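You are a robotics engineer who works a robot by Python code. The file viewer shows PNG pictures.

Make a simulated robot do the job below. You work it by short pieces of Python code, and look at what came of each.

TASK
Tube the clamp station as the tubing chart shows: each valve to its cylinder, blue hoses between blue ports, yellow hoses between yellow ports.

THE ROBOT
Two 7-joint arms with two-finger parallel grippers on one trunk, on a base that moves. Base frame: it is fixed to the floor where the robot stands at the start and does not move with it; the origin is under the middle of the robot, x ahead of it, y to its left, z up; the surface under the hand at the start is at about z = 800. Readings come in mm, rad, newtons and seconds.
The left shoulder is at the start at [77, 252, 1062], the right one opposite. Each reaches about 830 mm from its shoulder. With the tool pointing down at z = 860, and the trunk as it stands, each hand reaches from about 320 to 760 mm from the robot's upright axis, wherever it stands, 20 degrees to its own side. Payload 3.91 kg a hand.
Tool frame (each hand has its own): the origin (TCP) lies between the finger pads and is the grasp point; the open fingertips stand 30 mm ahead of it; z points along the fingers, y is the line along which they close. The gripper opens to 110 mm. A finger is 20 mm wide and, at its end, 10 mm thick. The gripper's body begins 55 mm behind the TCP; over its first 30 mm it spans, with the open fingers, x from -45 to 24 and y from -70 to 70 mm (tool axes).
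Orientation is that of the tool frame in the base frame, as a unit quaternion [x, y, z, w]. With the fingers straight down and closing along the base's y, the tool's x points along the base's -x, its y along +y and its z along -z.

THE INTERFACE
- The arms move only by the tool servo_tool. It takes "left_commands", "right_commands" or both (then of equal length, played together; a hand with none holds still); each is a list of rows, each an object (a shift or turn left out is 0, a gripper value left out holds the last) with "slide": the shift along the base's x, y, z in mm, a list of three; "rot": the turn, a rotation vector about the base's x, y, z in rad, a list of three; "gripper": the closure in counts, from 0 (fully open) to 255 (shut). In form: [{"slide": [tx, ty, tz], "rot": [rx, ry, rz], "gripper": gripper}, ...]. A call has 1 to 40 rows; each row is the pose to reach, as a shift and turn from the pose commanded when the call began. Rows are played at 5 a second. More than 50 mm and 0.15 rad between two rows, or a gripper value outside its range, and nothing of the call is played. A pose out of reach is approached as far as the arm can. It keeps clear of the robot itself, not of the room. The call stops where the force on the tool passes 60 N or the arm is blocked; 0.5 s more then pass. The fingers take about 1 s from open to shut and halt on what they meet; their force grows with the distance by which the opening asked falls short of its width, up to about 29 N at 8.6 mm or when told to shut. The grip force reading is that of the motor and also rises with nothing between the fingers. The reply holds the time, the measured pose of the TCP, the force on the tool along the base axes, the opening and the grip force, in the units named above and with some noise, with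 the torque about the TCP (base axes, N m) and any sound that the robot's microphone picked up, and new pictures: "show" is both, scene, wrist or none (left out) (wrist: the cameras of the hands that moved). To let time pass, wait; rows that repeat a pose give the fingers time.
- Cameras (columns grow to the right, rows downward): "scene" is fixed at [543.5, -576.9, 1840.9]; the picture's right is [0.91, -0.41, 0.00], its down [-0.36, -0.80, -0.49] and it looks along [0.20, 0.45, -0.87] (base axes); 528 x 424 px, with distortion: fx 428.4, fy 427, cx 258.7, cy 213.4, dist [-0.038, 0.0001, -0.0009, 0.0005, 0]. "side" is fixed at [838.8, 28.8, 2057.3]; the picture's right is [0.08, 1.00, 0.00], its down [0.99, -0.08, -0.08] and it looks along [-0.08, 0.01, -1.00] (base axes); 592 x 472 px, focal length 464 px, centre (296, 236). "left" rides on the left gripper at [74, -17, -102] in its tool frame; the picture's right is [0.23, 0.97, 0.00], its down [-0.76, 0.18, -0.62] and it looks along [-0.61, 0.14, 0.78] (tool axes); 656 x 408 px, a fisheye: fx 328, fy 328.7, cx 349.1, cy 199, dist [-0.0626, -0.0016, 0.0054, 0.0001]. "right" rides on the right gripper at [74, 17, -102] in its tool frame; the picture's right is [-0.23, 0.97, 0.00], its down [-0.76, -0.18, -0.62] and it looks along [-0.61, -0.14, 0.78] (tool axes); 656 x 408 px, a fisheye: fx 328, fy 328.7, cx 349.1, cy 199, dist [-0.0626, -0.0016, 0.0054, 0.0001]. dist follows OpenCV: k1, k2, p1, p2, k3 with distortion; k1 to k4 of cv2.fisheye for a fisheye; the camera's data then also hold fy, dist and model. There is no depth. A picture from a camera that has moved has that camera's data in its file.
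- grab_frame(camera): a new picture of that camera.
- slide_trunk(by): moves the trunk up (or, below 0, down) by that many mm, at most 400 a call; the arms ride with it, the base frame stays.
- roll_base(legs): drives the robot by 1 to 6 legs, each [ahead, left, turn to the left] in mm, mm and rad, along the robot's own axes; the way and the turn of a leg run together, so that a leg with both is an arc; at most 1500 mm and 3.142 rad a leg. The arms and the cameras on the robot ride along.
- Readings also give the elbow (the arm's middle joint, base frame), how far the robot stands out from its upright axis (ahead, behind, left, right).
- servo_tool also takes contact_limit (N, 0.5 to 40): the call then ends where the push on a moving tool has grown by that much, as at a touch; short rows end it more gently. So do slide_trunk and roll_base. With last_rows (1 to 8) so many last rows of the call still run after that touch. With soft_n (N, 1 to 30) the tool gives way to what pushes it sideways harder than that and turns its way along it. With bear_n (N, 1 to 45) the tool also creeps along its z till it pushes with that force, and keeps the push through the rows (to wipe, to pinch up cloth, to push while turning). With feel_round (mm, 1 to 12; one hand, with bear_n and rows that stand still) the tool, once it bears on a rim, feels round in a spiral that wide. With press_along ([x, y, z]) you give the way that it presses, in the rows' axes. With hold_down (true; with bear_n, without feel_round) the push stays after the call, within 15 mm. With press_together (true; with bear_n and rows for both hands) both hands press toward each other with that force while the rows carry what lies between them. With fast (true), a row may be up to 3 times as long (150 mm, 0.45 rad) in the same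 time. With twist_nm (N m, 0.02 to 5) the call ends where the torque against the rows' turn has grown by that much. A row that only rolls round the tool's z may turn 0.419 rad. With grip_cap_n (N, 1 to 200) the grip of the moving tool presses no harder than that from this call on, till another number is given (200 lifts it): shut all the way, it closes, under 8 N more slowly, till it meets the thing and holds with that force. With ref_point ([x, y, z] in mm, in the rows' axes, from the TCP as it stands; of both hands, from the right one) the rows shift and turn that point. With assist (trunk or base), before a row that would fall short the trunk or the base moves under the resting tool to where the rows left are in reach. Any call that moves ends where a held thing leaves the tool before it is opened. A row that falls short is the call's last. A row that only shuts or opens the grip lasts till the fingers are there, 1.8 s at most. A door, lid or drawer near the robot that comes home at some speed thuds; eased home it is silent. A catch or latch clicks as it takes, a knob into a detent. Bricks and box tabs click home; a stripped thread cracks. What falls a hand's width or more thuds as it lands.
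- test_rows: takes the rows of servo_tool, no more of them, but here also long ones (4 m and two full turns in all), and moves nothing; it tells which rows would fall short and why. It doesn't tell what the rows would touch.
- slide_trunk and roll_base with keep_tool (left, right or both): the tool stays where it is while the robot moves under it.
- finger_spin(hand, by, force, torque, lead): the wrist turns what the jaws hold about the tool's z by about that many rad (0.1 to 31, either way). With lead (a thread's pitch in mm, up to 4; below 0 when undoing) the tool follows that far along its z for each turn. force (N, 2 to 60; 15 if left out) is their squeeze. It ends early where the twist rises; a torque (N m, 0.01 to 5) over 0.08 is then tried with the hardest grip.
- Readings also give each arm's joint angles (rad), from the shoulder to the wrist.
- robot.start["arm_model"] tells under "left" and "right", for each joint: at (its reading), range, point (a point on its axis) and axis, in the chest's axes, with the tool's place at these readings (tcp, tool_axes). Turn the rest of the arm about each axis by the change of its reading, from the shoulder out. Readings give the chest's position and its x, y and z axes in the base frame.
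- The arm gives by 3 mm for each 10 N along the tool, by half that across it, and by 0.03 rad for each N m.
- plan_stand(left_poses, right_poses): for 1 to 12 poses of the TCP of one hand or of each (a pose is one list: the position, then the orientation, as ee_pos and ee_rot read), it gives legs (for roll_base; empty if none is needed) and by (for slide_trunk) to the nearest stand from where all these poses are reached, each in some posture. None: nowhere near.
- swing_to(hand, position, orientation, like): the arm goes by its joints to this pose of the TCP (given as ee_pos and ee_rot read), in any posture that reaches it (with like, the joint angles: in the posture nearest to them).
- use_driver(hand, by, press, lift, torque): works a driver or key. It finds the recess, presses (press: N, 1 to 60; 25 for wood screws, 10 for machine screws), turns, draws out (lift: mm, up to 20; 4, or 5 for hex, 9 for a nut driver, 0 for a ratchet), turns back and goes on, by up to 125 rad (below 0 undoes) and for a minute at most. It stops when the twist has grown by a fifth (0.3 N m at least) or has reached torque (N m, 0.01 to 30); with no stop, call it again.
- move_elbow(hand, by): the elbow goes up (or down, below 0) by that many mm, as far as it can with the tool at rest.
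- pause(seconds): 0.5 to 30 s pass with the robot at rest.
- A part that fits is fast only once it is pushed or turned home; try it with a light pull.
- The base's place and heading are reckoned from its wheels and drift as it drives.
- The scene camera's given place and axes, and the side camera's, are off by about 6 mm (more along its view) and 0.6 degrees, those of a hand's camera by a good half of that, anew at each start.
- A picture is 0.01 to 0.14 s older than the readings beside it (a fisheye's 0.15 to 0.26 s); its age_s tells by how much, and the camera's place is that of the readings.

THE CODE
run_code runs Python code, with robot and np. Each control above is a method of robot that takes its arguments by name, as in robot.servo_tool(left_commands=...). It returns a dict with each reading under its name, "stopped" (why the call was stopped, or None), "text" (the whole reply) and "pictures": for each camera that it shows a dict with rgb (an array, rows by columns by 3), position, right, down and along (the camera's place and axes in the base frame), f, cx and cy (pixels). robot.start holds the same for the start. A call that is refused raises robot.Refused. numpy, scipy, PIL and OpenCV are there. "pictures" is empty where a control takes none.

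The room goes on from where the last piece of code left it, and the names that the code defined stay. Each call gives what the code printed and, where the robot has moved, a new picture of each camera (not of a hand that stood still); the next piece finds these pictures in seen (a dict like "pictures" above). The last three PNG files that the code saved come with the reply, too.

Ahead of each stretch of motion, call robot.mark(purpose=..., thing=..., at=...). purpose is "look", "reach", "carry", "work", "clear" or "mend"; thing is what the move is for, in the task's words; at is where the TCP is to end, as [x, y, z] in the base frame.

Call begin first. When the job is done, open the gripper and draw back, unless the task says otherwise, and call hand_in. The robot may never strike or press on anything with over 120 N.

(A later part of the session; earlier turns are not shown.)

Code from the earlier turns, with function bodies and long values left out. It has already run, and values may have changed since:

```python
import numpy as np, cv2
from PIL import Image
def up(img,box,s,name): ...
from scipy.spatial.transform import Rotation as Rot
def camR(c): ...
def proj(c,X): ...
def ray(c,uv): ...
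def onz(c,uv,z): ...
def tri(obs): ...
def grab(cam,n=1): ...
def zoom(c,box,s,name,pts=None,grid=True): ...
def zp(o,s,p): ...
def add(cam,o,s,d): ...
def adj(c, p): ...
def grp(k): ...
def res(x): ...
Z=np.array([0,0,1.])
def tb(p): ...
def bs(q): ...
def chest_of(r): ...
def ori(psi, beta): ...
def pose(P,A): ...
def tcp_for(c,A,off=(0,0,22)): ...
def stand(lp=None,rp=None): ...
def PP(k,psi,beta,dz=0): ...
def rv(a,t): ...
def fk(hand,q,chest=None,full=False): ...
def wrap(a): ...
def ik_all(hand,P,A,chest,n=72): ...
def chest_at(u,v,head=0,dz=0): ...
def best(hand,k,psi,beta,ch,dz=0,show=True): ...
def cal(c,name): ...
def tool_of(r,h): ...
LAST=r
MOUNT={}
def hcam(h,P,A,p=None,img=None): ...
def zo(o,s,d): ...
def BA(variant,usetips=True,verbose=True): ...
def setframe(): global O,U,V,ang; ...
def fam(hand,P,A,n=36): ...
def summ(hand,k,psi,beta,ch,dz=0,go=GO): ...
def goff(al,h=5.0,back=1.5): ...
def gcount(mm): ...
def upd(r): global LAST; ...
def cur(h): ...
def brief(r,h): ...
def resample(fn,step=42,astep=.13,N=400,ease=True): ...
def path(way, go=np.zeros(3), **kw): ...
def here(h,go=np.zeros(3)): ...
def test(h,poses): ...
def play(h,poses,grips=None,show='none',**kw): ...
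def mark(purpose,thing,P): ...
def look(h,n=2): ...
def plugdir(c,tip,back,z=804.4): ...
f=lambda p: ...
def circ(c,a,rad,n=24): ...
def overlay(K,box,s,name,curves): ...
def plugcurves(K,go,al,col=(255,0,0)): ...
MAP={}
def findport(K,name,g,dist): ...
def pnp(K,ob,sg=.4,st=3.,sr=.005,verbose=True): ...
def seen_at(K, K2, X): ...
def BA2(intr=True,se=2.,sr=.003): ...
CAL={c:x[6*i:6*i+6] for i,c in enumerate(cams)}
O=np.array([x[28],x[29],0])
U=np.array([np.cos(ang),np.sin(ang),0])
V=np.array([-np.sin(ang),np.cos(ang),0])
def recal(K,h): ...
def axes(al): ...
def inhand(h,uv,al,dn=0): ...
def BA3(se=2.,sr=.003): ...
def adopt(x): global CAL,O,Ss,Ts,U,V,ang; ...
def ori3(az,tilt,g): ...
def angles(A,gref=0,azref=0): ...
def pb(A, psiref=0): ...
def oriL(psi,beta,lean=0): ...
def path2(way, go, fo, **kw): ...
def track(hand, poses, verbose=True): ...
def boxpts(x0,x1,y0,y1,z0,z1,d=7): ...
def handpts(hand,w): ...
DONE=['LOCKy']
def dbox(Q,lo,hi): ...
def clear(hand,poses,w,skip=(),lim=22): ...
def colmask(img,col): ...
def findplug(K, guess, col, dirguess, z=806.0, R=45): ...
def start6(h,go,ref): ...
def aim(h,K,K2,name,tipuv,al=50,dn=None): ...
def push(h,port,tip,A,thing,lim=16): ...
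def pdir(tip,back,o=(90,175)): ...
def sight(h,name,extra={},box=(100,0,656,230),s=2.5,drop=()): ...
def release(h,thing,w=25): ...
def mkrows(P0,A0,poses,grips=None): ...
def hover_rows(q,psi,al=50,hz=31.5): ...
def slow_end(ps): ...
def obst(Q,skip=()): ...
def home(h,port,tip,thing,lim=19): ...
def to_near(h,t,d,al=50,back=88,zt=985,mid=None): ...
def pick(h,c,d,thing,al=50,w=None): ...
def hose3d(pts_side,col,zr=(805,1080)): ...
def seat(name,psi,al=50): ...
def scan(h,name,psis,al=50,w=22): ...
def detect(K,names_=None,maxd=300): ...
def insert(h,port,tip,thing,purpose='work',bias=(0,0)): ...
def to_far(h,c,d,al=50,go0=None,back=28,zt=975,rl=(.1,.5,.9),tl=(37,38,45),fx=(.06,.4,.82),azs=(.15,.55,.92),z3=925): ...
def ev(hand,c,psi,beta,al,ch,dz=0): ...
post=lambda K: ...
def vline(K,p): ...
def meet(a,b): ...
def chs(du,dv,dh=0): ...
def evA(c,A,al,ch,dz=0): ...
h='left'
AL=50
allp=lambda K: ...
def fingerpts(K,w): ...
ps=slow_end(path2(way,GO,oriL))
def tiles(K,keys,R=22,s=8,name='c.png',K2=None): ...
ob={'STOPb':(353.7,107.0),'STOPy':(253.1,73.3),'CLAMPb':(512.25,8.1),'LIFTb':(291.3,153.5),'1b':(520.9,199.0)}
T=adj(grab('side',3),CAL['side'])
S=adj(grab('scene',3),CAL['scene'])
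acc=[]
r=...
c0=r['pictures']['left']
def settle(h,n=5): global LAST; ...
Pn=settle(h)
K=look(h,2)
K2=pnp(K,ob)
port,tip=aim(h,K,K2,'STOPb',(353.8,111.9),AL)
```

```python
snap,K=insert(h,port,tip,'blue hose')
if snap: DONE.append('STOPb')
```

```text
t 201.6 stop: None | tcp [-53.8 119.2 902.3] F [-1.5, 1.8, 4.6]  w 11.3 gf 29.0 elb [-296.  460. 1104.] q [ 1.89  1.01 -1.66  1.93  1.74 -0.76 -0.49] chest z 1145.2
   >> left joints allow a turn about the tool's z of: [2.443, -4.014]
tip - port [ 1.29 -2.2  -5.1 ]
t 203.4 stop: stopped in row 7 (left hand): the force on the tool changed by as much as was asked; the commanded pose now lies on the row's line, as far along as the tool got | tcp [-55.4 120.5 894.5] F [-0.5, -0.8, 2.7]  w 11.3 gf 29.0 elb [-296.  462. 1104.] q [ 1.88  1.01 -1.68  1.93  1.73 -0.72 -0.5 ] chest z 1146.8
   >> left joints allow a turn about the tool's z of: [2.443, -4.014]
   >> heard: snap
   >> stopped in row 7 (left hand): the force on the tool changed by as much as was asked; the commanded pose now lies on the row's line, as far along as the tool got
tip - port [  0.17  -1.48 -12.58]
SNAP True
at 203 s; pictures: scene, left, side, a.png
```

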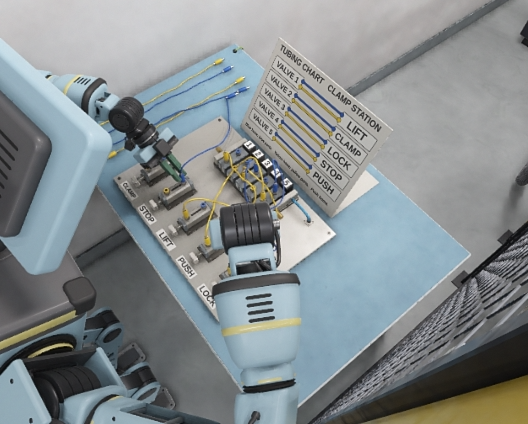

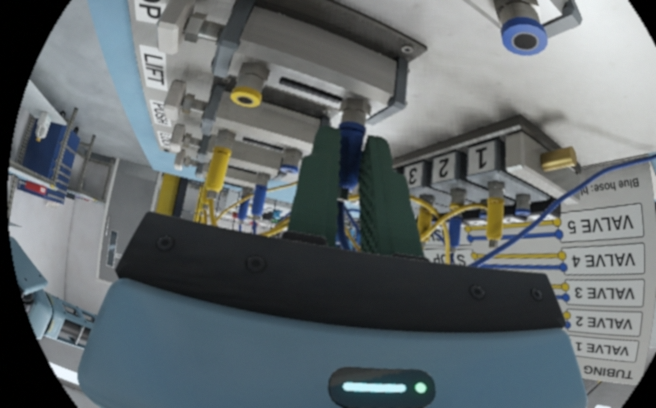

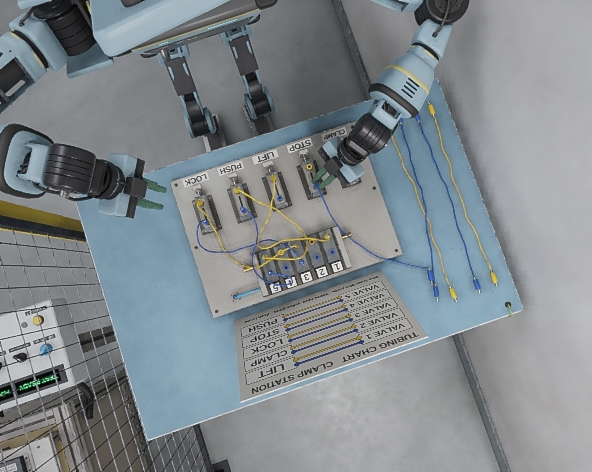

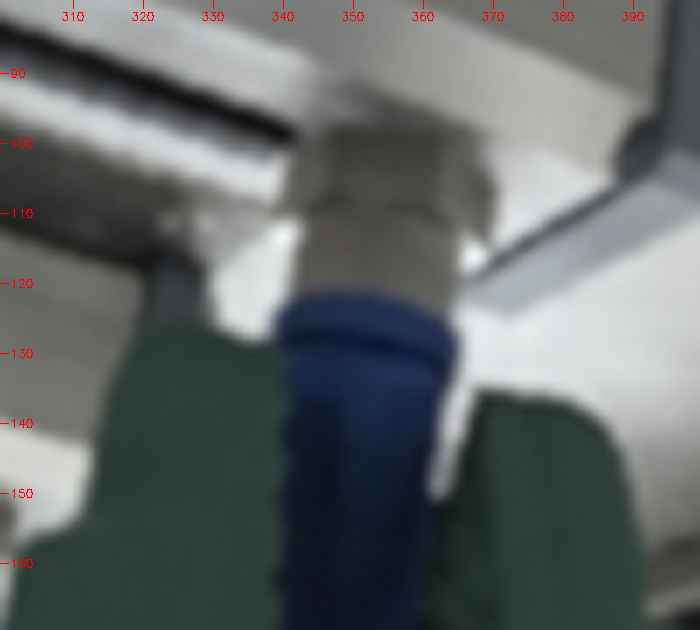

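```python
release(h,'blue hose',25); settle(h,1)
T=adj(grab('side',3),CAL['side']); cf,df=findplug(T,(274,320),'b',0); zoom(T,(400,245,470,315),10,'c.png')
for al,d_ in ((54,0),(54,5),(56,0)):
    ps=to_far(h,cf+[-3,-8,0],d_,al); print(al,d_); track(h,ps); clear(h,ps,36,skip=['STOPb']); test(h,ps)
    Af=ori3(d_,al,180); fin=[(bs(cf+[0,dv,0])-Af@goff(al),Af) for dv in (-8,-17)]; test(h,[ps[5],ps[10],ps[15],ps[-1]]+fin); clear(h,fin,20)
```

```text
settled by [ 1.2  -0.28  0.06] [-0.0006 -0.0008 -0.0006] sd [0. 0. 0.]
plug at [274.5 323. ] dir -8.2 / -11.5 len 29.7 wid 17.5
54 0
0: elb [-306.  467. 1116.] mg 0.57 jump 0.05 q [ 1.9  1.  -1.7  1.9  1.8 -0.8 -0.5]
3: elb [-310.  470. 1132.] mg 0.55 jump 0.09 q [ 2.   1.1 -1.6  2.   1.6 -0.9 -0.6]
6: elb [-301.  464. 1142.] mg 0.66 jump 0.13 q [ 2.1  1.  -1.6  1.9  1.6 -0.9 -1. ]
9: elb [-286.  453. 1148.] mg 0.81 jump 0.13 q [ 2.1  1.  -1.6  1.7  1.5 -0.9 -1.4]
12: elb [-267.  436. 1145.] mg 0.89 jump 0.12 q [ 2.1  0.9 -1.6  1.5  1.4 -0.9 -1.7]
15: elb [-244.  412. 1131.] mg 0.89 jump 0.13 q [ 2.   0.8 -1.6  1.3  1.3 -0.8 -2.1]
18: elb [-213.  366. 1093.] mg 0.49 jump 0.16 q [ 1.9  0.6 -1.6  0.9  1.2 -0.6 -2.5]
20: elb [-196.  317. 1056.] mg 0.17 jump 0.16 q [ 1.8  0.5 -1.7  0.6  1.4 -0.3 -2.8]
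clearance {}
test 21 every row is in reach
test 6 left hand would fall short: row 5 (row 5: joint 7 at its end (1 is at the shoulder); short by 9.0 mm and 0.0 rad; another posture of the arm reaches the last pose; with assist the robot looks for a place from which the rows are in reach)
clearance {('fing', 'table'): (0.5, 0), ('body', 'plate'): (11.2, 1)}
54 5
0: elb [-306.  467. 1115.] mg 0.57 jump 0.05 q [ 1.9  1.  -1.7  1.9  1.8 -0.8 -0.5]
3: elb [-311.  471. 1131.] mg 0.54 jump 0.08 q [ 2.   1.1 -1.6  2.   1.6 -0.9 -0.6]
6: elb [-302.  464. 1141.] mg 0.64 jump 0.12 q [ 2.1  1.  -1.6  1.9  1.5 -0.9 -0.9]
9: elb [-286.  452. 1146.] mg 0.79 jump 0.12 q [ 2.1  1.  -1.6  1.7  1.4 -0.9 -1.3]
12: elb [-266.  435. 1142.] mg 0.91 jump 0.12 q [ 2.1  0.9 -1.6  1.6  1.3 -0.9 -1.6]
15: elb [-242.  410. 1128.] mg 0.95 jump 0.12 q [ 2.   0.8 -1.6  1.3  1.2 -0.8 -2. ]
18: elb [-212.  362. 1090.] mg 0.67 jump 0.15 q [ 1.9  0.6 -1.6  0.9  1.  -0.6 -2.3]
20: elb [-195.  314. 1055.] mg 0.49 jump 0.14 q [ 1.8  0.5 -1.6  0.6  1.1 -0.4 -2.5]
clearance {}
test 21 every row is in reach
test 6 every row is in reach
clearance {('fing', 'table'): (0.5, 0), ('body', 'plate'): (11.2, 1)}
56 0
0: elb [-306.  467. 1116.] mg 0.57 jump 0.05 q [ 1.9  1.  -1.7  1.9  1.8 -0.8 -0.5]
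3: elb [-310.  470. 1132.] mg 0.55 jump 0.09 q [ 2.   1.1 -1.6  2.   1.6 -0.9 -0.6]
6: elb [-301.  464. 1142.] mg 0.66 jump 0.13 q [ 2.1  1.  -1.6  1.9  1.6 -0.9 -1. ]
9: elb [-286.  452. 1147.] mg 0.81 jump 0.13 q [ 2.1  1.  -1.6  1.7  1.5 -0.9 -1.4]
12: elb [-267.  436. 1145.] mg 0.89 jump 0.12 q [ 2.1  0.9 -1.6  1.5  1.4 -0.9 -1.7]
15: elb [-243.  412. 1131.] mg 0.88 jump 0.13 q [ 2.   0.8 -1.6  1.3  1.3 -0.8 -2.1]
18: elb [-215.  368. 1092.] mg 0.51 jump 0.14 q [ 1.9  0.6 -1.6  0.9  1.2 -0.5 -2.5]
20: elb [-199.  322. 1054.] mg 0.28 jump 0.14 q [ 1.8  0.5 -1.7  0.6  1.2 -0.3 -2.7]
clearance {}
test 21 every row is in reach
test 6 every row is in reach
clearance {('fing', 'table'): (0.5, 0), ('body', 'table'): (19.0, 0), ('body', 'plate'): (8.0, 0)}
at 204 s; pictures: scene, left, side, c.png
```

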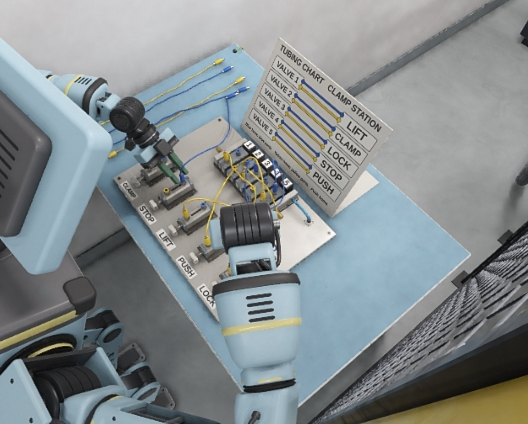

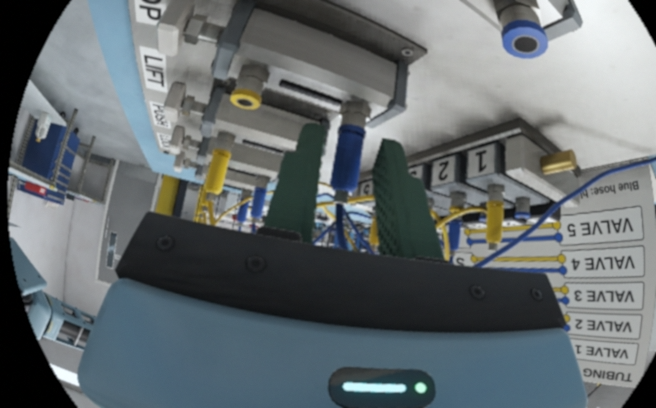

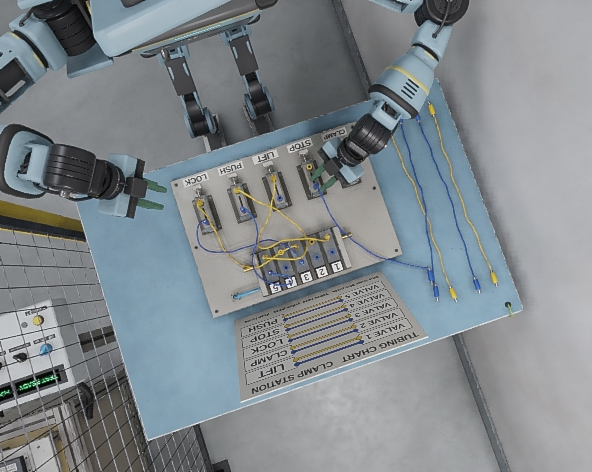

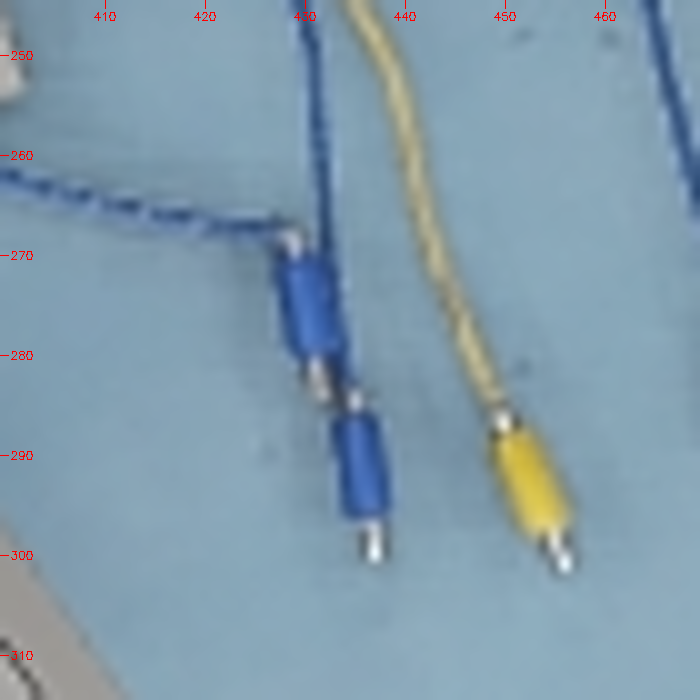

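```python
AL=54; GO=goff(AL)
ps=to_far(h,cf+[-3,-5,0],4,AL); ok=test(h,ps)
Af=ori3(4,AL,180); mark('reach','blue hose',bs(cf)-Af@GO)
play(h,ps,grips=[None]*4+[gcount(32)]*(len(ps)-4))
K=look(h,1); settle(h,1); K=look(h,2)
c,dd=findplug(K,cf,'b',0,R=22)
zoom(K,(250,70,450,260),5,'a.png',[proj(K,bs(c))[0]])
```

```text
test 21 every row is in reach
t 208.6 stop: None | tcp [251.5 318.5 852.6] F [-0.8, 0.0, -0.3]  w 31.3 gf 0.0 elb [-194.  319. 1065.] q [ 1.8   0.46 -1.78  0.6   1.2  -0.33 -2.53] chest z 1148.7
   >> left joints allow a turn about the tool's z of: [0.524, -6.283]
   err [-1.8  1.3 -1.6] [-0.    -0.003  0.002]
settled by [ 0.99 -0.47  0.79] [ 0.0025 -0.     -0.0046] sd [0. 0. 0.]
plug at [278.  324.8] dir -5.7 / -8.4 len 29.8 wid 17.4
at 209 s; pictures: scene, left, side, a.png
```

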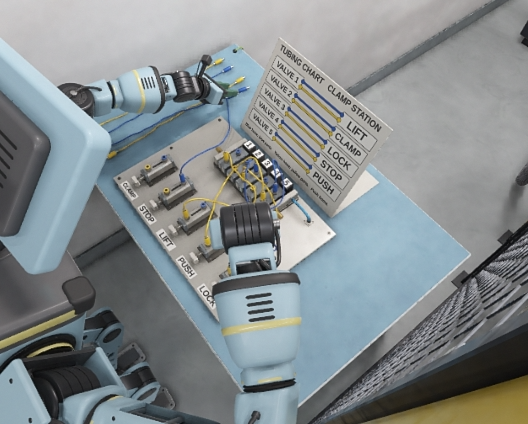

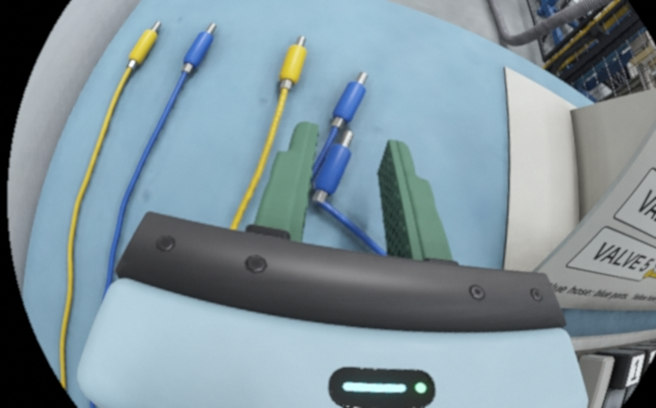

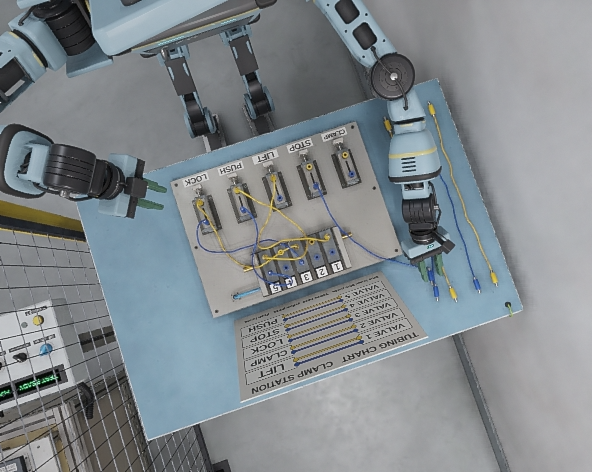

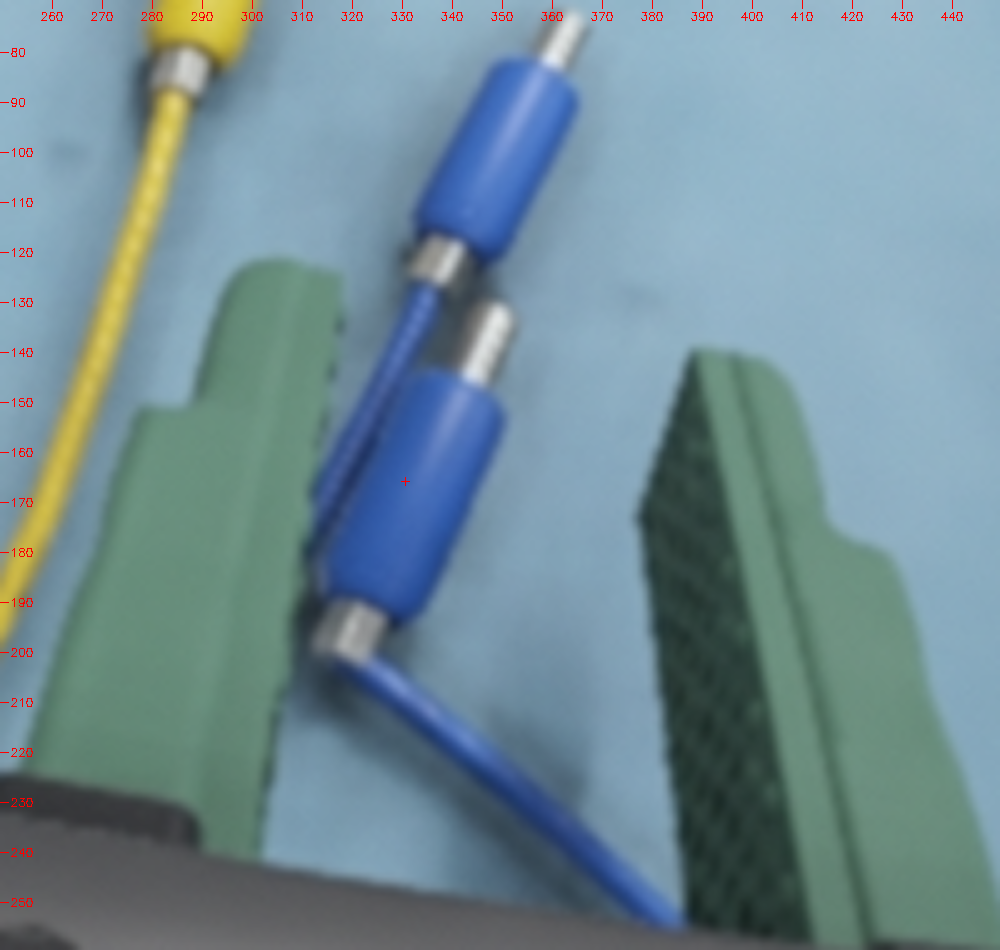

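```python
d=2.; Af=ori3(d,AL,180); lat=np.array([-np.sin(np.radians(d)),np.cos(np.radians(d)),0]); c0=c+[-1.5,-0.4,0]
pz=lambda l,z:(bs(c0+lat*l+[0,0,z])-Af@GO,Af)
print(tb(here(h,GO)[0]).round(1))
ps=[pz(-5.3,18),pz(-5,11),pz(-5,7),pz(-5.5,5.5),pz(-9,5.3),pz(-13,5.2),pz(-16.5,5)]
ok=test(h,ps+[pz(-16.5,-2)])
if ok:
    mark('reach','blue hose',pz(-16.5,0)[0])
    play(h,ps,grips=[None]*4+[gcount(24)]*3,contact_limit=3)
    K=look(h,1); settle(h,1); K=look(h,2); print(tb(here(h,GO)[0]).round(1))
    zoom(K,(270,70,430,230),6,'a.png',[proj(K,here(h,GO)[0]-Z*5)[0]])
```

```text
[271.  319.1 833.2]
test 8 every row is in reach
t 210.9 stop: None | tcp [258.8 306.  831.6] F [-0.6, -0.7, 0.0]  w 24.5 gf 0.0 elb [-189.  284. 1041.] q [ 1.76  0.35 -1.73  0.39  1.51 -0.29 -2.92] chest z 1146.1
   >> left joints allow a turn about the tool's z of: [0.0, -5.934]
   err [ 0.7 -1.1  0.4] [-0.001  0.002  0.001]
settled by [ 0.41 -0.14  1.26] [ 0.0008 -0.0011 -0.0022] sd [0. 0. 0.]
[277.8 306.4 812.6]
at 211 s; pictures: scene, left, side, a.png
```

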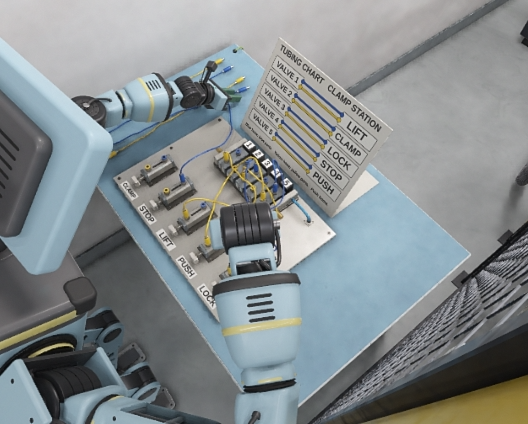

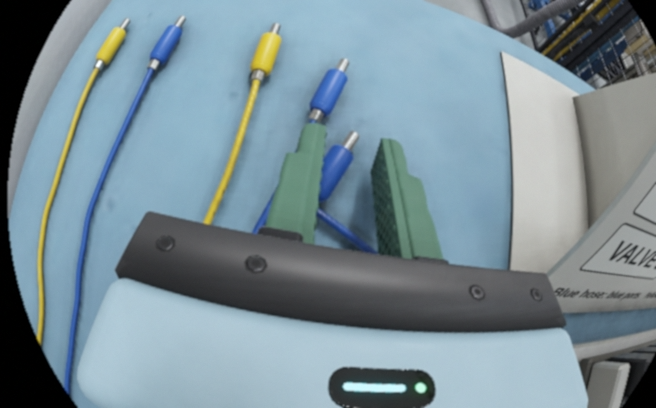

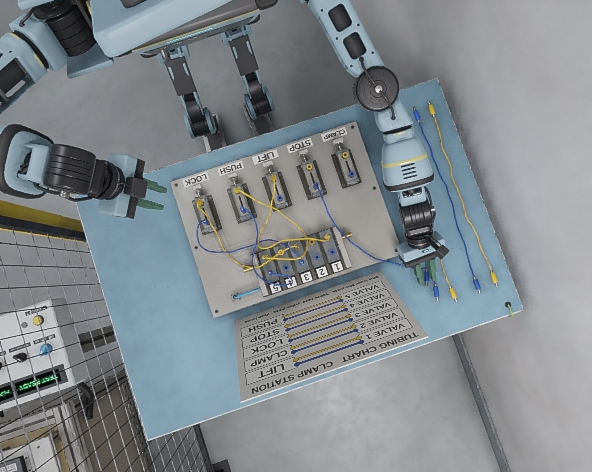

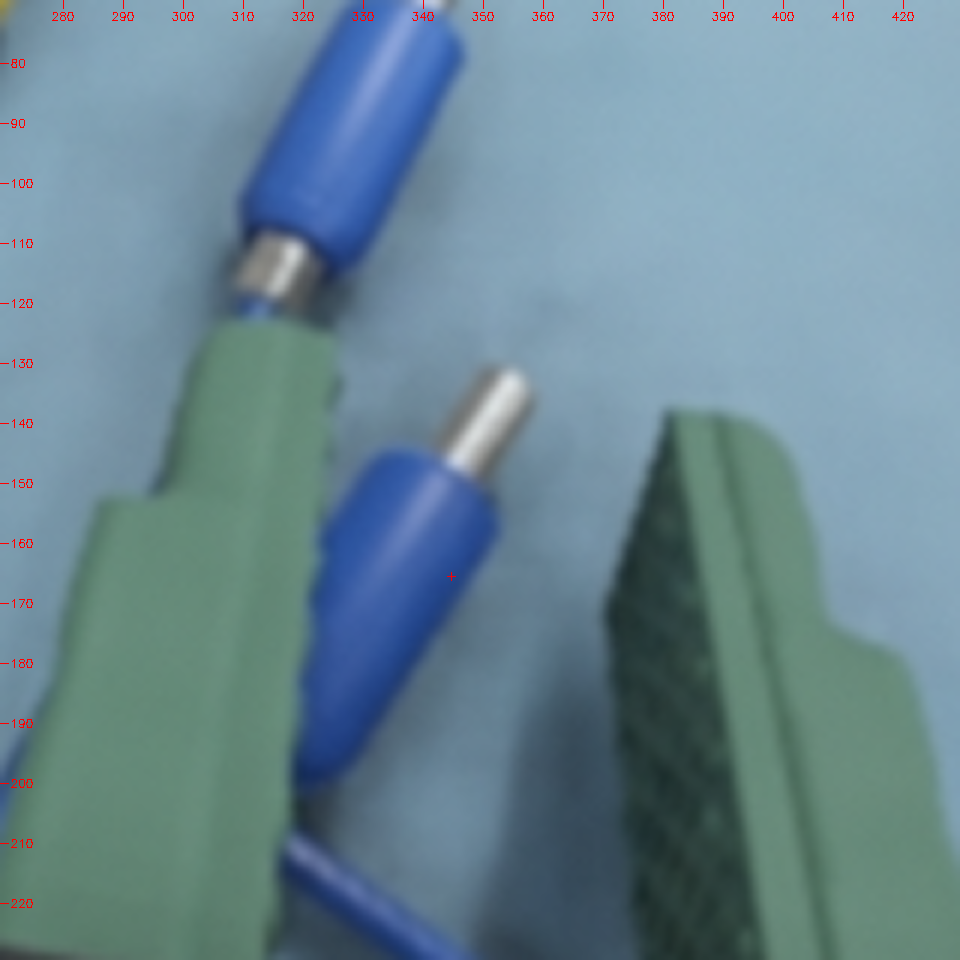

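```python
pp=[tb(onz(K,p,806.2)[0]) for p in ((354.6,134),(342.5,151.5),(320.5,196))]; print(np.round(pp,1))
cen=(pp[1]+pp[2])/2; print('centre',cen.round(1))
p0=tb(here(h,GO)[0]); tg=np.array([cen[0]-1.0,p0[1]+1.5,806.])
print('target',tg.round(1))
Af=ori3(1,AL,180); A0=cur(h)[1]
ps=[(bs([p0[0]+(tg[0]-p0[0])*f_,p0[1]+(tg[1]-p0[1])*f_,806+z])-Af@GO,Af) for f_,z in ((.6,5),(1,3),(1,1),(1,-1),(1,-3),(1,-5),(1,-4.5))]
ok=test(h,ps[:4])
if ok:
    rows=mkrows(*cur(h),ps); rows.append(dict(rows[-1],gripper=255))
    r=upd(robot.servo_tool(left_commands=rows,contact_limit=3,last_rows=2)); brief(r,h)
    K=look(h,1); settle(h,1); K=look(h,2); print('grasp at',tb(here(h,GO)[0]).round(1)); overlay(K,(290,90,410,230),6,'a.png',plugcurves(K,GO-axes(AL)[0]*2,AL))
```

```text
[[296.8 304.2 806.2]
 [285.5 308.7 806.2]
 [260.6 315.  806.2]]
centre [273.  311.8 806.2]
target [272.  307.9 806. ]
test 4 every row is in reach
t 213.2 stop: None | tcp [251.6 308.  825.1] F [0.1, 0.0, 0.9]  w 11.6 gf 29.0 elb [-193.  293. 1041.] q [ 1.76  0.39 -1.76  0.47  1.46 -0.27 -2.84] chest z 1146.1
   >> left joints allow a turn about the tool's z of: [0.175, -6.109]
   >> a touch in row 6; it went on from row 7
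settled by [ 1.41 -0.06 -0.19] [ 0.003  -0.002  -0.0014] sd [0. 0. 0.]
grasp at [271.6 308.  804.7]
at 213 s; pictures: scene, left, side, a.png
```

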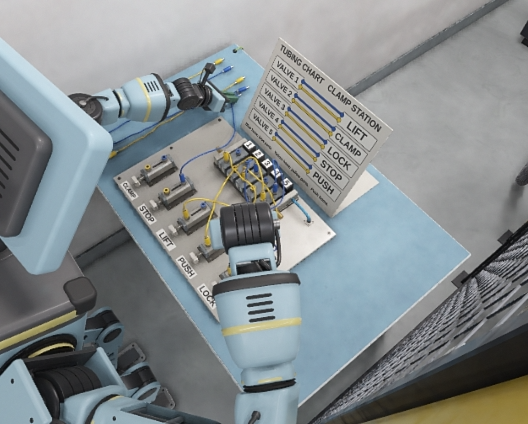

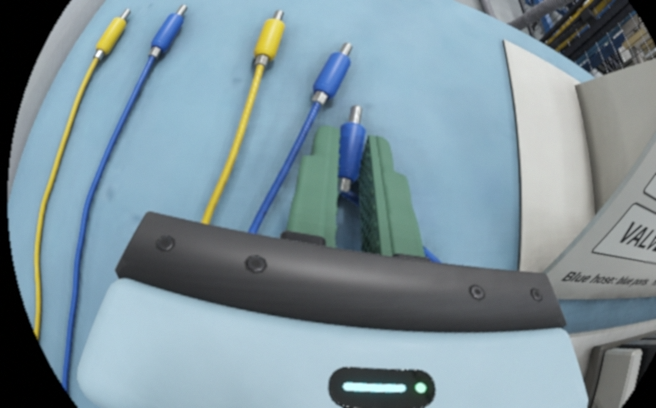

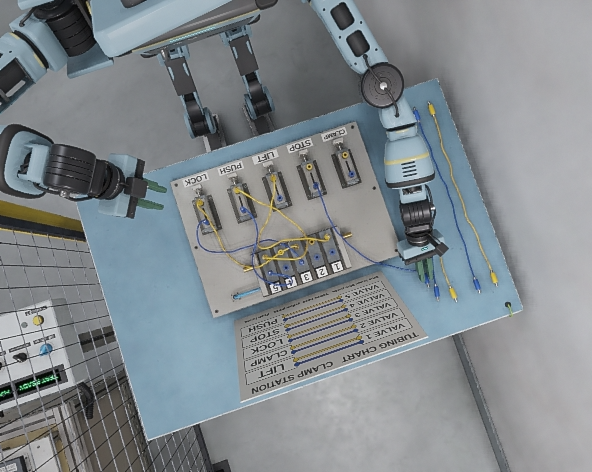

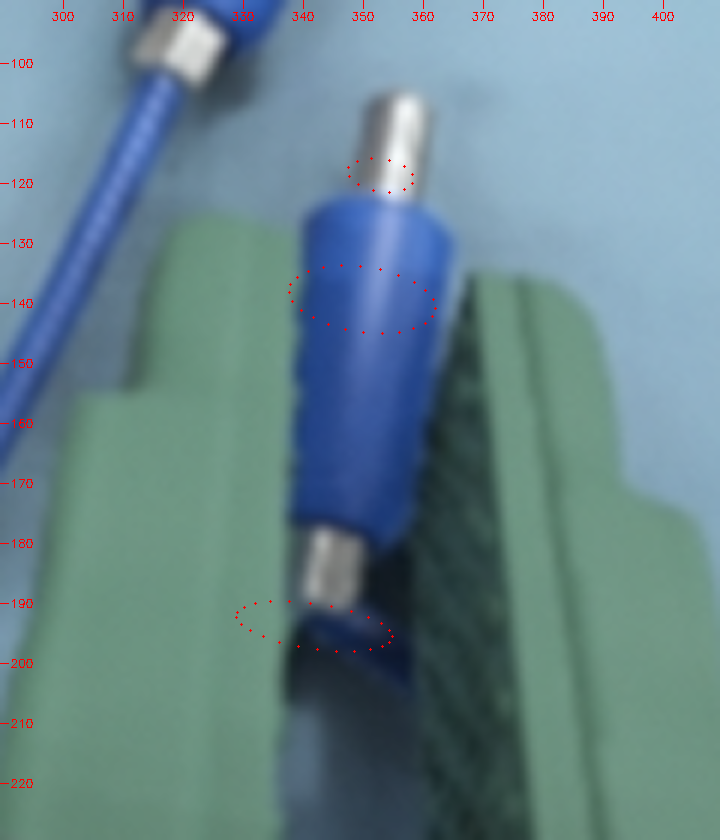

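```python
scan(h,'4b',(-80,-60,-45,-30,-15,0,15),AL)
T=adj(grab('side',4),CAL['side']); S=adj(grab('scene',4),CAL['scene']); KR=look('right',3)
zoom(T,(235,205,355,305),9,'a.png',[proj(T,bs(MAP[k]))[0] for k in ('4b','4y','2y')])
zoom(S,(195,130,315,230),9,'b.png',[proj(S,bs(MAP[k]))[0] for k in ('4b','4y','2y')])
zoom(KR,(260,50,420,180),7,'c.png',[proj(KR,bs(MAP[k]))[0] for k in ('4b','4y','2y')])
```

```text
-80 clearance {('fing', 'valves'): (10.9, 0), ('fing', 'coils'): (4.2, 0), ('fing', 'ports'): (13.7, 0), ('fing', 'plugs'): (1.4, 0), ('cam', 'plugs'): (20.5, 0)}
      ik 14 mg 0.58 elbow v [137, 225]
-60 clearance {('fing', 'valves'): (10.9, 0), ('fing', 'coils'): (8.3, 0), ('fing', 'ports'): (11.0, 0), ('fing', 'plugs'): (-2.6, 0)}
      ik 15 mg 0.70 elbow v [128, 266]
-45 clearance {('fing', 'valves'): (10.9, 0), ('fing', 'coils'): (11.3, 0), ('fing', 'ports'): (11.9, 0), ('fing', 'plugs'): (-5.2, 0), ('body', 'plugs'): (29.5, 0)}
      ik 17 mg 0.72 elbow v [113, 272]
-30 clearance {('fing', 'valves'): (10.9, 0), ('fing', 'coils'): (14.0, 0), ('fing', 'ports'): (11.0, 0), ('fing', 'plugs'): (1.4, 0)}
      ik 17 mg 0.70 elbow v [65, 265]
-15 clearance {('fing', 'valves'): (10.9, 0), ('fing', 'coils'): (16.9, 0), ('fing', 'ports'): (12.6, 0), ('fing', 'plugs'): (5.6, 0)}
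      ik 17 mg 0.64 elbow v [69, 245]
0 clearance {('fing', 'valves'): (10.9, 0), ('fing', 'coils'): (21.0, 0), ('fing', 'ports'): (15.3, 0), ('fing', 'plugs'): (8.4, 0)}
      ik 16 mg 0.55 elbow v [71, 217]
15 clearance {('fing', 'valves'): (10.9, 0), ('fing', 'coils'): (16.9, 0), ('fing', 'ports'): (12.6, 0), ('fing', 'plugs'): (5.6, 0)}
      ik 16 mg 0.44 elbow v [68, 180]
at 213 s; pictures: a.png, b.png, c.png
```

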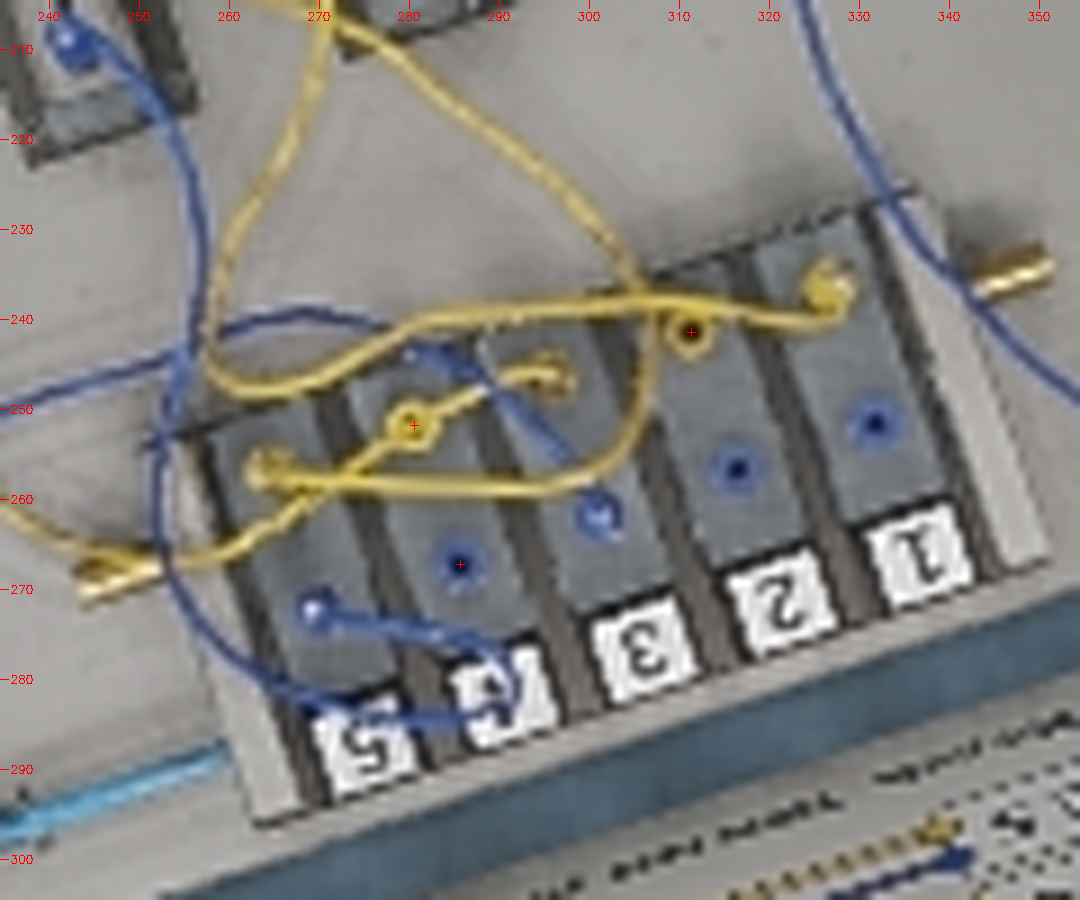

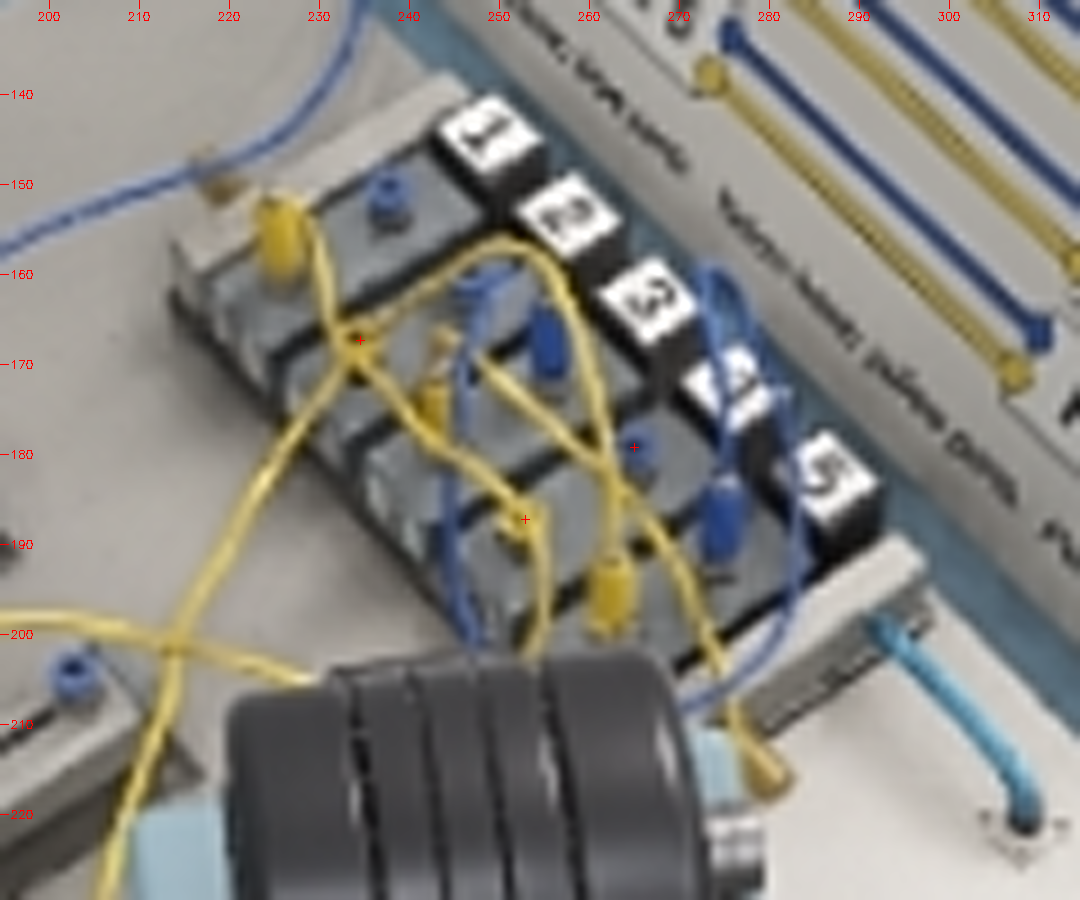

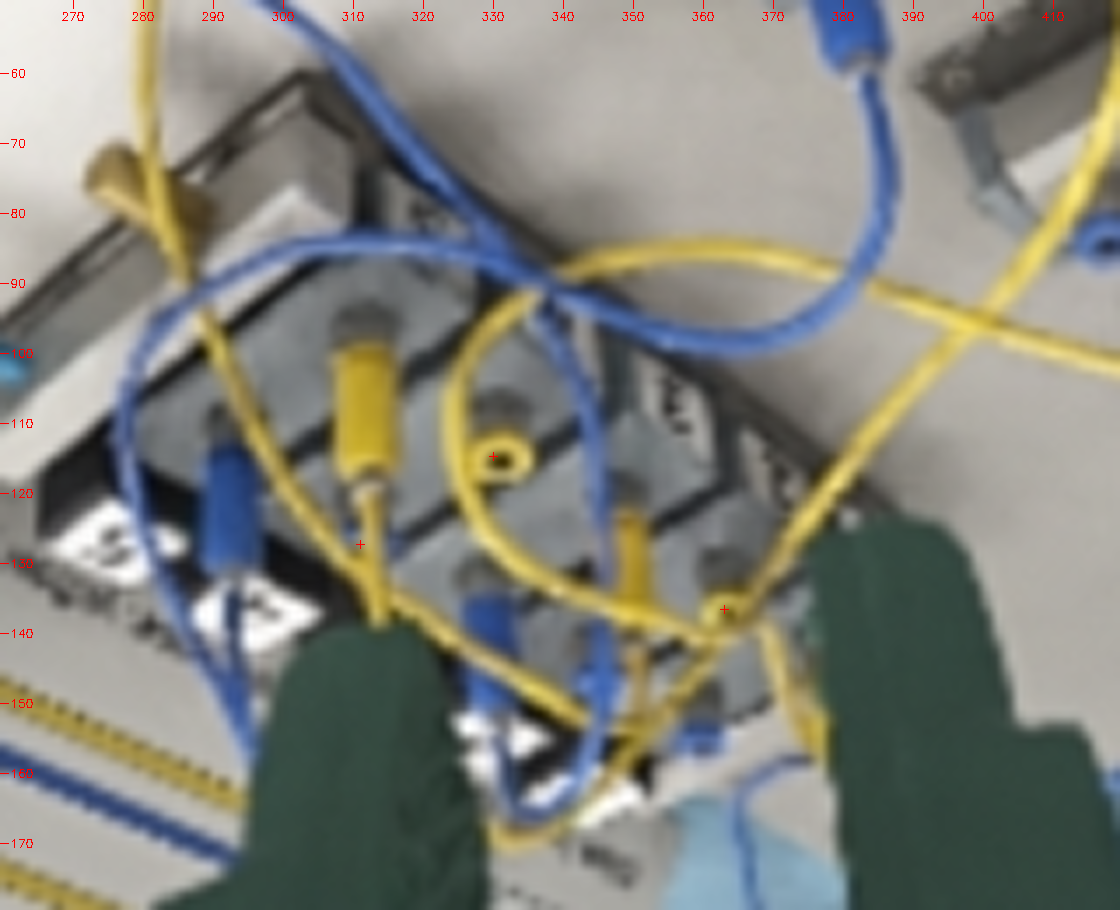

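```python
tip=inhand(h,(355.8,107.3),AL,-0.6); a_,n_=axes(AL); print('tip along',(tip-GO)@a_,tip.round(1))
def detail(name,psi,al,tip,w,extra=()):
    A=ori(psi,90-al); P=bs(MAP[name])-Z*12.3-A@tip; H=handpts(h,w); B=np.array([U,V,Z]); out={}
    for part,X in H.items():
        Q=(P+X@A.T-O)@B.T
        for k in list(DONE)+list(extra):
            if k==name: continue
            q=MAP[k]; dr=np.hypot(Q[:,0]-q[0],Q[:,1]-q[1])-6.5; dz=Q[:,2]-q[2]-32
            m=(np.hypot(np.maximum(dr,0),np.maximum(dz,0))+np.minimum(np.maximum(dr,dz),0)).min()
            if m<20: out[part[0]+':'+k]=round(float(m),1)
        o=obst(Q,[name])
        for k in ('coils','chart','valves'):
            if o[k].min()<20: out[part[0]+':'+k]=round(float(o[k].min()),1)
    return out
for psi in (-100,-90,-80,-70,-60,-30,-15,0):
    print(psi,detail('4b',psi,AL,tip,12),detail('4b',psi,AL,tip,20))
```

```text
tip along 31.50654384658214 [12.6  0.6 52.8]
-100 {'f:3y': 18.8, 'f:3b': 4.2, 'f:coils': 9.2, 'f:valves': 18.1} {'f:3y': 14.8, 'f:3b': 4.7, 'f:coils': 7.4, 'f:valves': 18.1}
-90 {'f:3y': 14.5, 'f:3b': 5.8, 'f:coils': 10.4, 'f:valves': 18.1} {'f:3y': 11.2, 'f:3b': 7.7, 'f:coils': 8.0, 'f:valves': 18.1}
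-80 {'f:3y': 12.7, 'f:3b': 4.4, 'f:coils': 12.1, 'f:valves': 18.1} {'f:3y': 10.9, 'f:3b': 4.4, 'f:coils': 9.2, 'f:valves': 18.1}
-70 {'f:3y': 13.9, 'f:3b': 2.4, 'f:coils': 14.3, 'f:valves': 18.1} {'f:3y': 13.9, 'f:3b': 2.4, 'f:coils': 11.2, 'f:valves': 18.1}
-60 {'f:3y': 16.8, 'f:3b': 0.7, 'f:coils': 16.7, 'f:valves': 18.1} {'f:3y': 16.8, 'f:3b': 0.7, 'f:coils': 13.8, 'f:valves': 18.1}
-30 {'f:3y': 16.8, 'f:3b': 7.5, 'f:5b': 19.0, 'f:valves': 18.1} {'f:3y': 16.9, 'f:3b': 3.5, 'f:5b': 16.0, 'f:valves': 18.1}
-15 {'f:3y': 13.3, 'f:3b': 12.0, 'f:5b': 18.2, 'f:valves': 18.1} {'f:3y': 12.3, 'f:3b': 8.1, 'f:5y': 17.3, 'f:5b': 14.3, 'f:valves': 18.1}
0 {'f:3y': 15.6, 'f:3b': 15.6, 'f:5y': 14.5, 'f:5b': 14.5, 'f:valves': 18.1} {'f:3y': 12.2, 'f:3b': 12.2, 'f:5y': 11.2, 'f:5b': 11.2, 'f:valves': 18.1}
at 213 s; pictures: none, as the robot has not moved
```

```python
def to_valve(h,name,psi,al,tip,w2=None,w3=None,zc=1015,gap=4.5,off=(0,0)):
    go=goff(al); p0,A0=here(h,go); t0=tb(p0); a0=np.array(angles(A0,180,0)); q=np.array(MAP[name]); A1=ori(psi,90-al)
    e=tb(bs(q)+Z*gap-A1@tip+A1@go); bk=-np.array([np.cos(np.radians(a0[0])),np.sin(np.radians(a0[0]))])
    az=lambda x:a0[0]+(psi-a0[0])*x; tl=lambda x:al+(90-2*al)*x
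    f=lambda x:t0[:2]+(e[:2]-t0[:2])*x
    if w2 is None: w2=(*(f(.1)+bk*22),925)
    if w3 is None: w3=(*(f(.52)+[-25,0]),zc+5)
    way=[[*t0,*a0],[*(t0[:2]+bk*3),835,a0[0],a0[1]-.5,a0[2]],[*w2,az(.08),tl(.45),160],[*w3,az(.53),tl(.9),85],[*(f(.94)+off),zc-12,az(.94),tl(1),13],[e[0]+off[0],e[1]+off[1],e[2]+45,psi,tl(1),0],[e[0]+off[0]*.5,e[1]+off[1]*.5,e[2]+14,psi,tl(1),0],[*e,psi,tl(1),0]]
    return slow_end(path2(way,go,ori3))
psi=-86; ps=to_valve(h,'4b',psi,AL,tip); track(h,ps); clear(h,ps,12,skip=['4b']); ok=test(h,ps)
print([tb(P+A@GO).round(0).tolist() for P,A in ps])
```

```text
0: elb [-195.  315. 1057.] mg 0.34 jump 0.20 q [ 1.8  0.5 -1.7  0.6  1.3 -0.3 -2.7]
3: elb [-212.  368. 1115.] mg 0.61 jump 0.09 q [ 2.   0.6 -1.6  1.   1.3 -0.7 -2.4]
6: elb [-216.  375. 1146.] mg 0.86 jump 0.08 q [ 2.1  0.7 -1.6  1.1  1.5 -0.9 -2.1]
9: elb [-206.  357. 1160.] mg 0.85 jump 0.08 q [ 2.1  0.6 -1.6  1.1  1.7 -1.  -1.9]
12: elb [-188.  323. 1153.] mg 0.88 jump 0.10 q [ 2.1  0.5 -1.5  1.   1.8 -1.1 -1.6]
15: elb [-170.  266. 1142.] mg 0.70 jump 0.10 q [ 2.   0.3 -1.4  0.8  1.9 -1.3 -1.3]
18: elb [-163.  215. 1120.] mg 0.55 jump 0.07 q [ 2.   0.1 -1.4  0.7  1.9 -1.3 -1.1]
21: elb [-165.  208. 1090.] mg 0.52 jump 0.01 q [ 1.9  0.1 -1.4  0.6  1.9 -1.2 -1.1]
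clearance {('fing', 'table'): (21.9, 0), ('fing', 'plugs'): (14.0, 21)}
test 22 every row is in reach
[[270.0, 308.0, 827.0], [261.0, 302.0, 867.0], [248.0, 289.0, 900.0], [236.0, 273.0, 924.0], [225.0, 256.0, 944.0], [215.0, 237.0, 963.0], [206.0, 217.0, 981.0], [197.0, 196.0, 996.0], [188.0, 175.0, 1008.0], [181.0, 152.0, 1017.0], [174.0, 130.0, 1020.0], [167.0, 108.0, 1020.0], [162.0, 85.0, 1019.0], [157.0, 61.0, 1018.0], [152.0, 37.0, 1015.0], [147.0, 15.0, 1012.0], [142.0, -6.0, 1007.0], [136.0, -25.0, 999.0], [130.0, -40.0, 963.0], [129.0, -41.0, 921.0], [129.0, -41.0, 907.0], [129.0, -41.0, 902.0]]
at 213 s; pictures: scene, side
```

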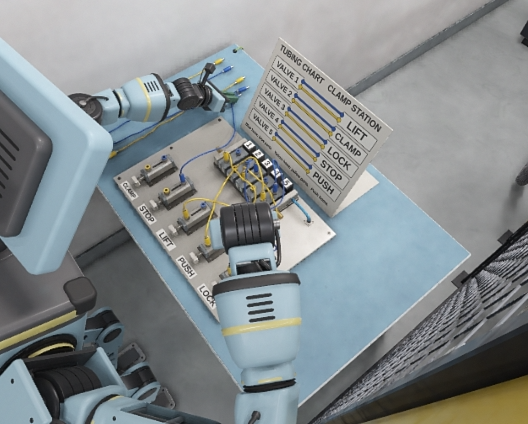

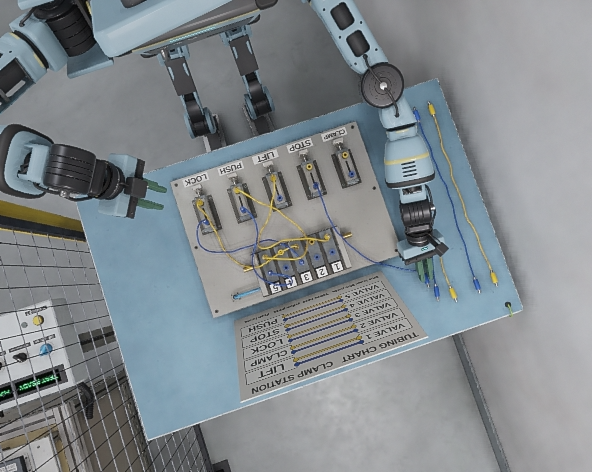

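```python
def sight(h,name,extra={},box=(100,0,656,230),s=2.5,drop=()):
    K=look(h,1); settle(h,1); K=look(h,2); settle(h,1); K=look(h,2); ob=detect(K); ob.update(extra)
    for k in list(ob):
        if k in drop or k in DONE: ob.pop(k)
    K2=pnp(K,ob) if len(ob) else K
    im=zoom(K,box,s,None,list(ob.values()))
    for k,q in MAP.items():
        X=bs(q)
        if (X-K2['position'])@K2['along']>30:
            p=(proj(K2,X)[0]-box[:2]+.5)*s; cv2.circle(im,(int(p[0]),int(p[1])),2,(0,255,0),-1)
    Image.fromarray(im).save('b.png'); zoom(K,(315,75,385,145),10,'a.png',[proj(K2,bs(MAP[name]))[0]])
    return K,K2,ob
mark('carry','blue hose',ps[-1][0])
play(h,ps)
K,K2,ob=sight(h,'4b')
```

```text
t 217.9 stop: None | tcp [127.3 -22.  919.7] F [-0.3, -0.6, 2.1]  w 11.5 gf 29.4 elb [-165.  211. 1104.] q [ 1.94  0.14 -1.59  0.66  2.11 -1.15 -1.14] chest z 1146.4
   >> left joints allow a turn about the tool's z of: [1.92, -4.363]
   err [-0.4 -0.9 -1.3] [-0.008 -0.006  0.008]
settled by [ 1.2  -0.49 -0.43] [ 0.0014 -0.0003 -0.0025] sd [0. 0. 0.]
settled by [0. 0. 0.] [0. 0. 0.] sd [0. 0. 0.]
pnp shift [-1.45 11.53  8.97] rot [-0.0014 -0.0011  0.0046] {'4y': [-0.1, -0.6], '4b': [0.1, 0.8]}
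at 218 s; pictures: scene, left, side, b.png, a.png
```

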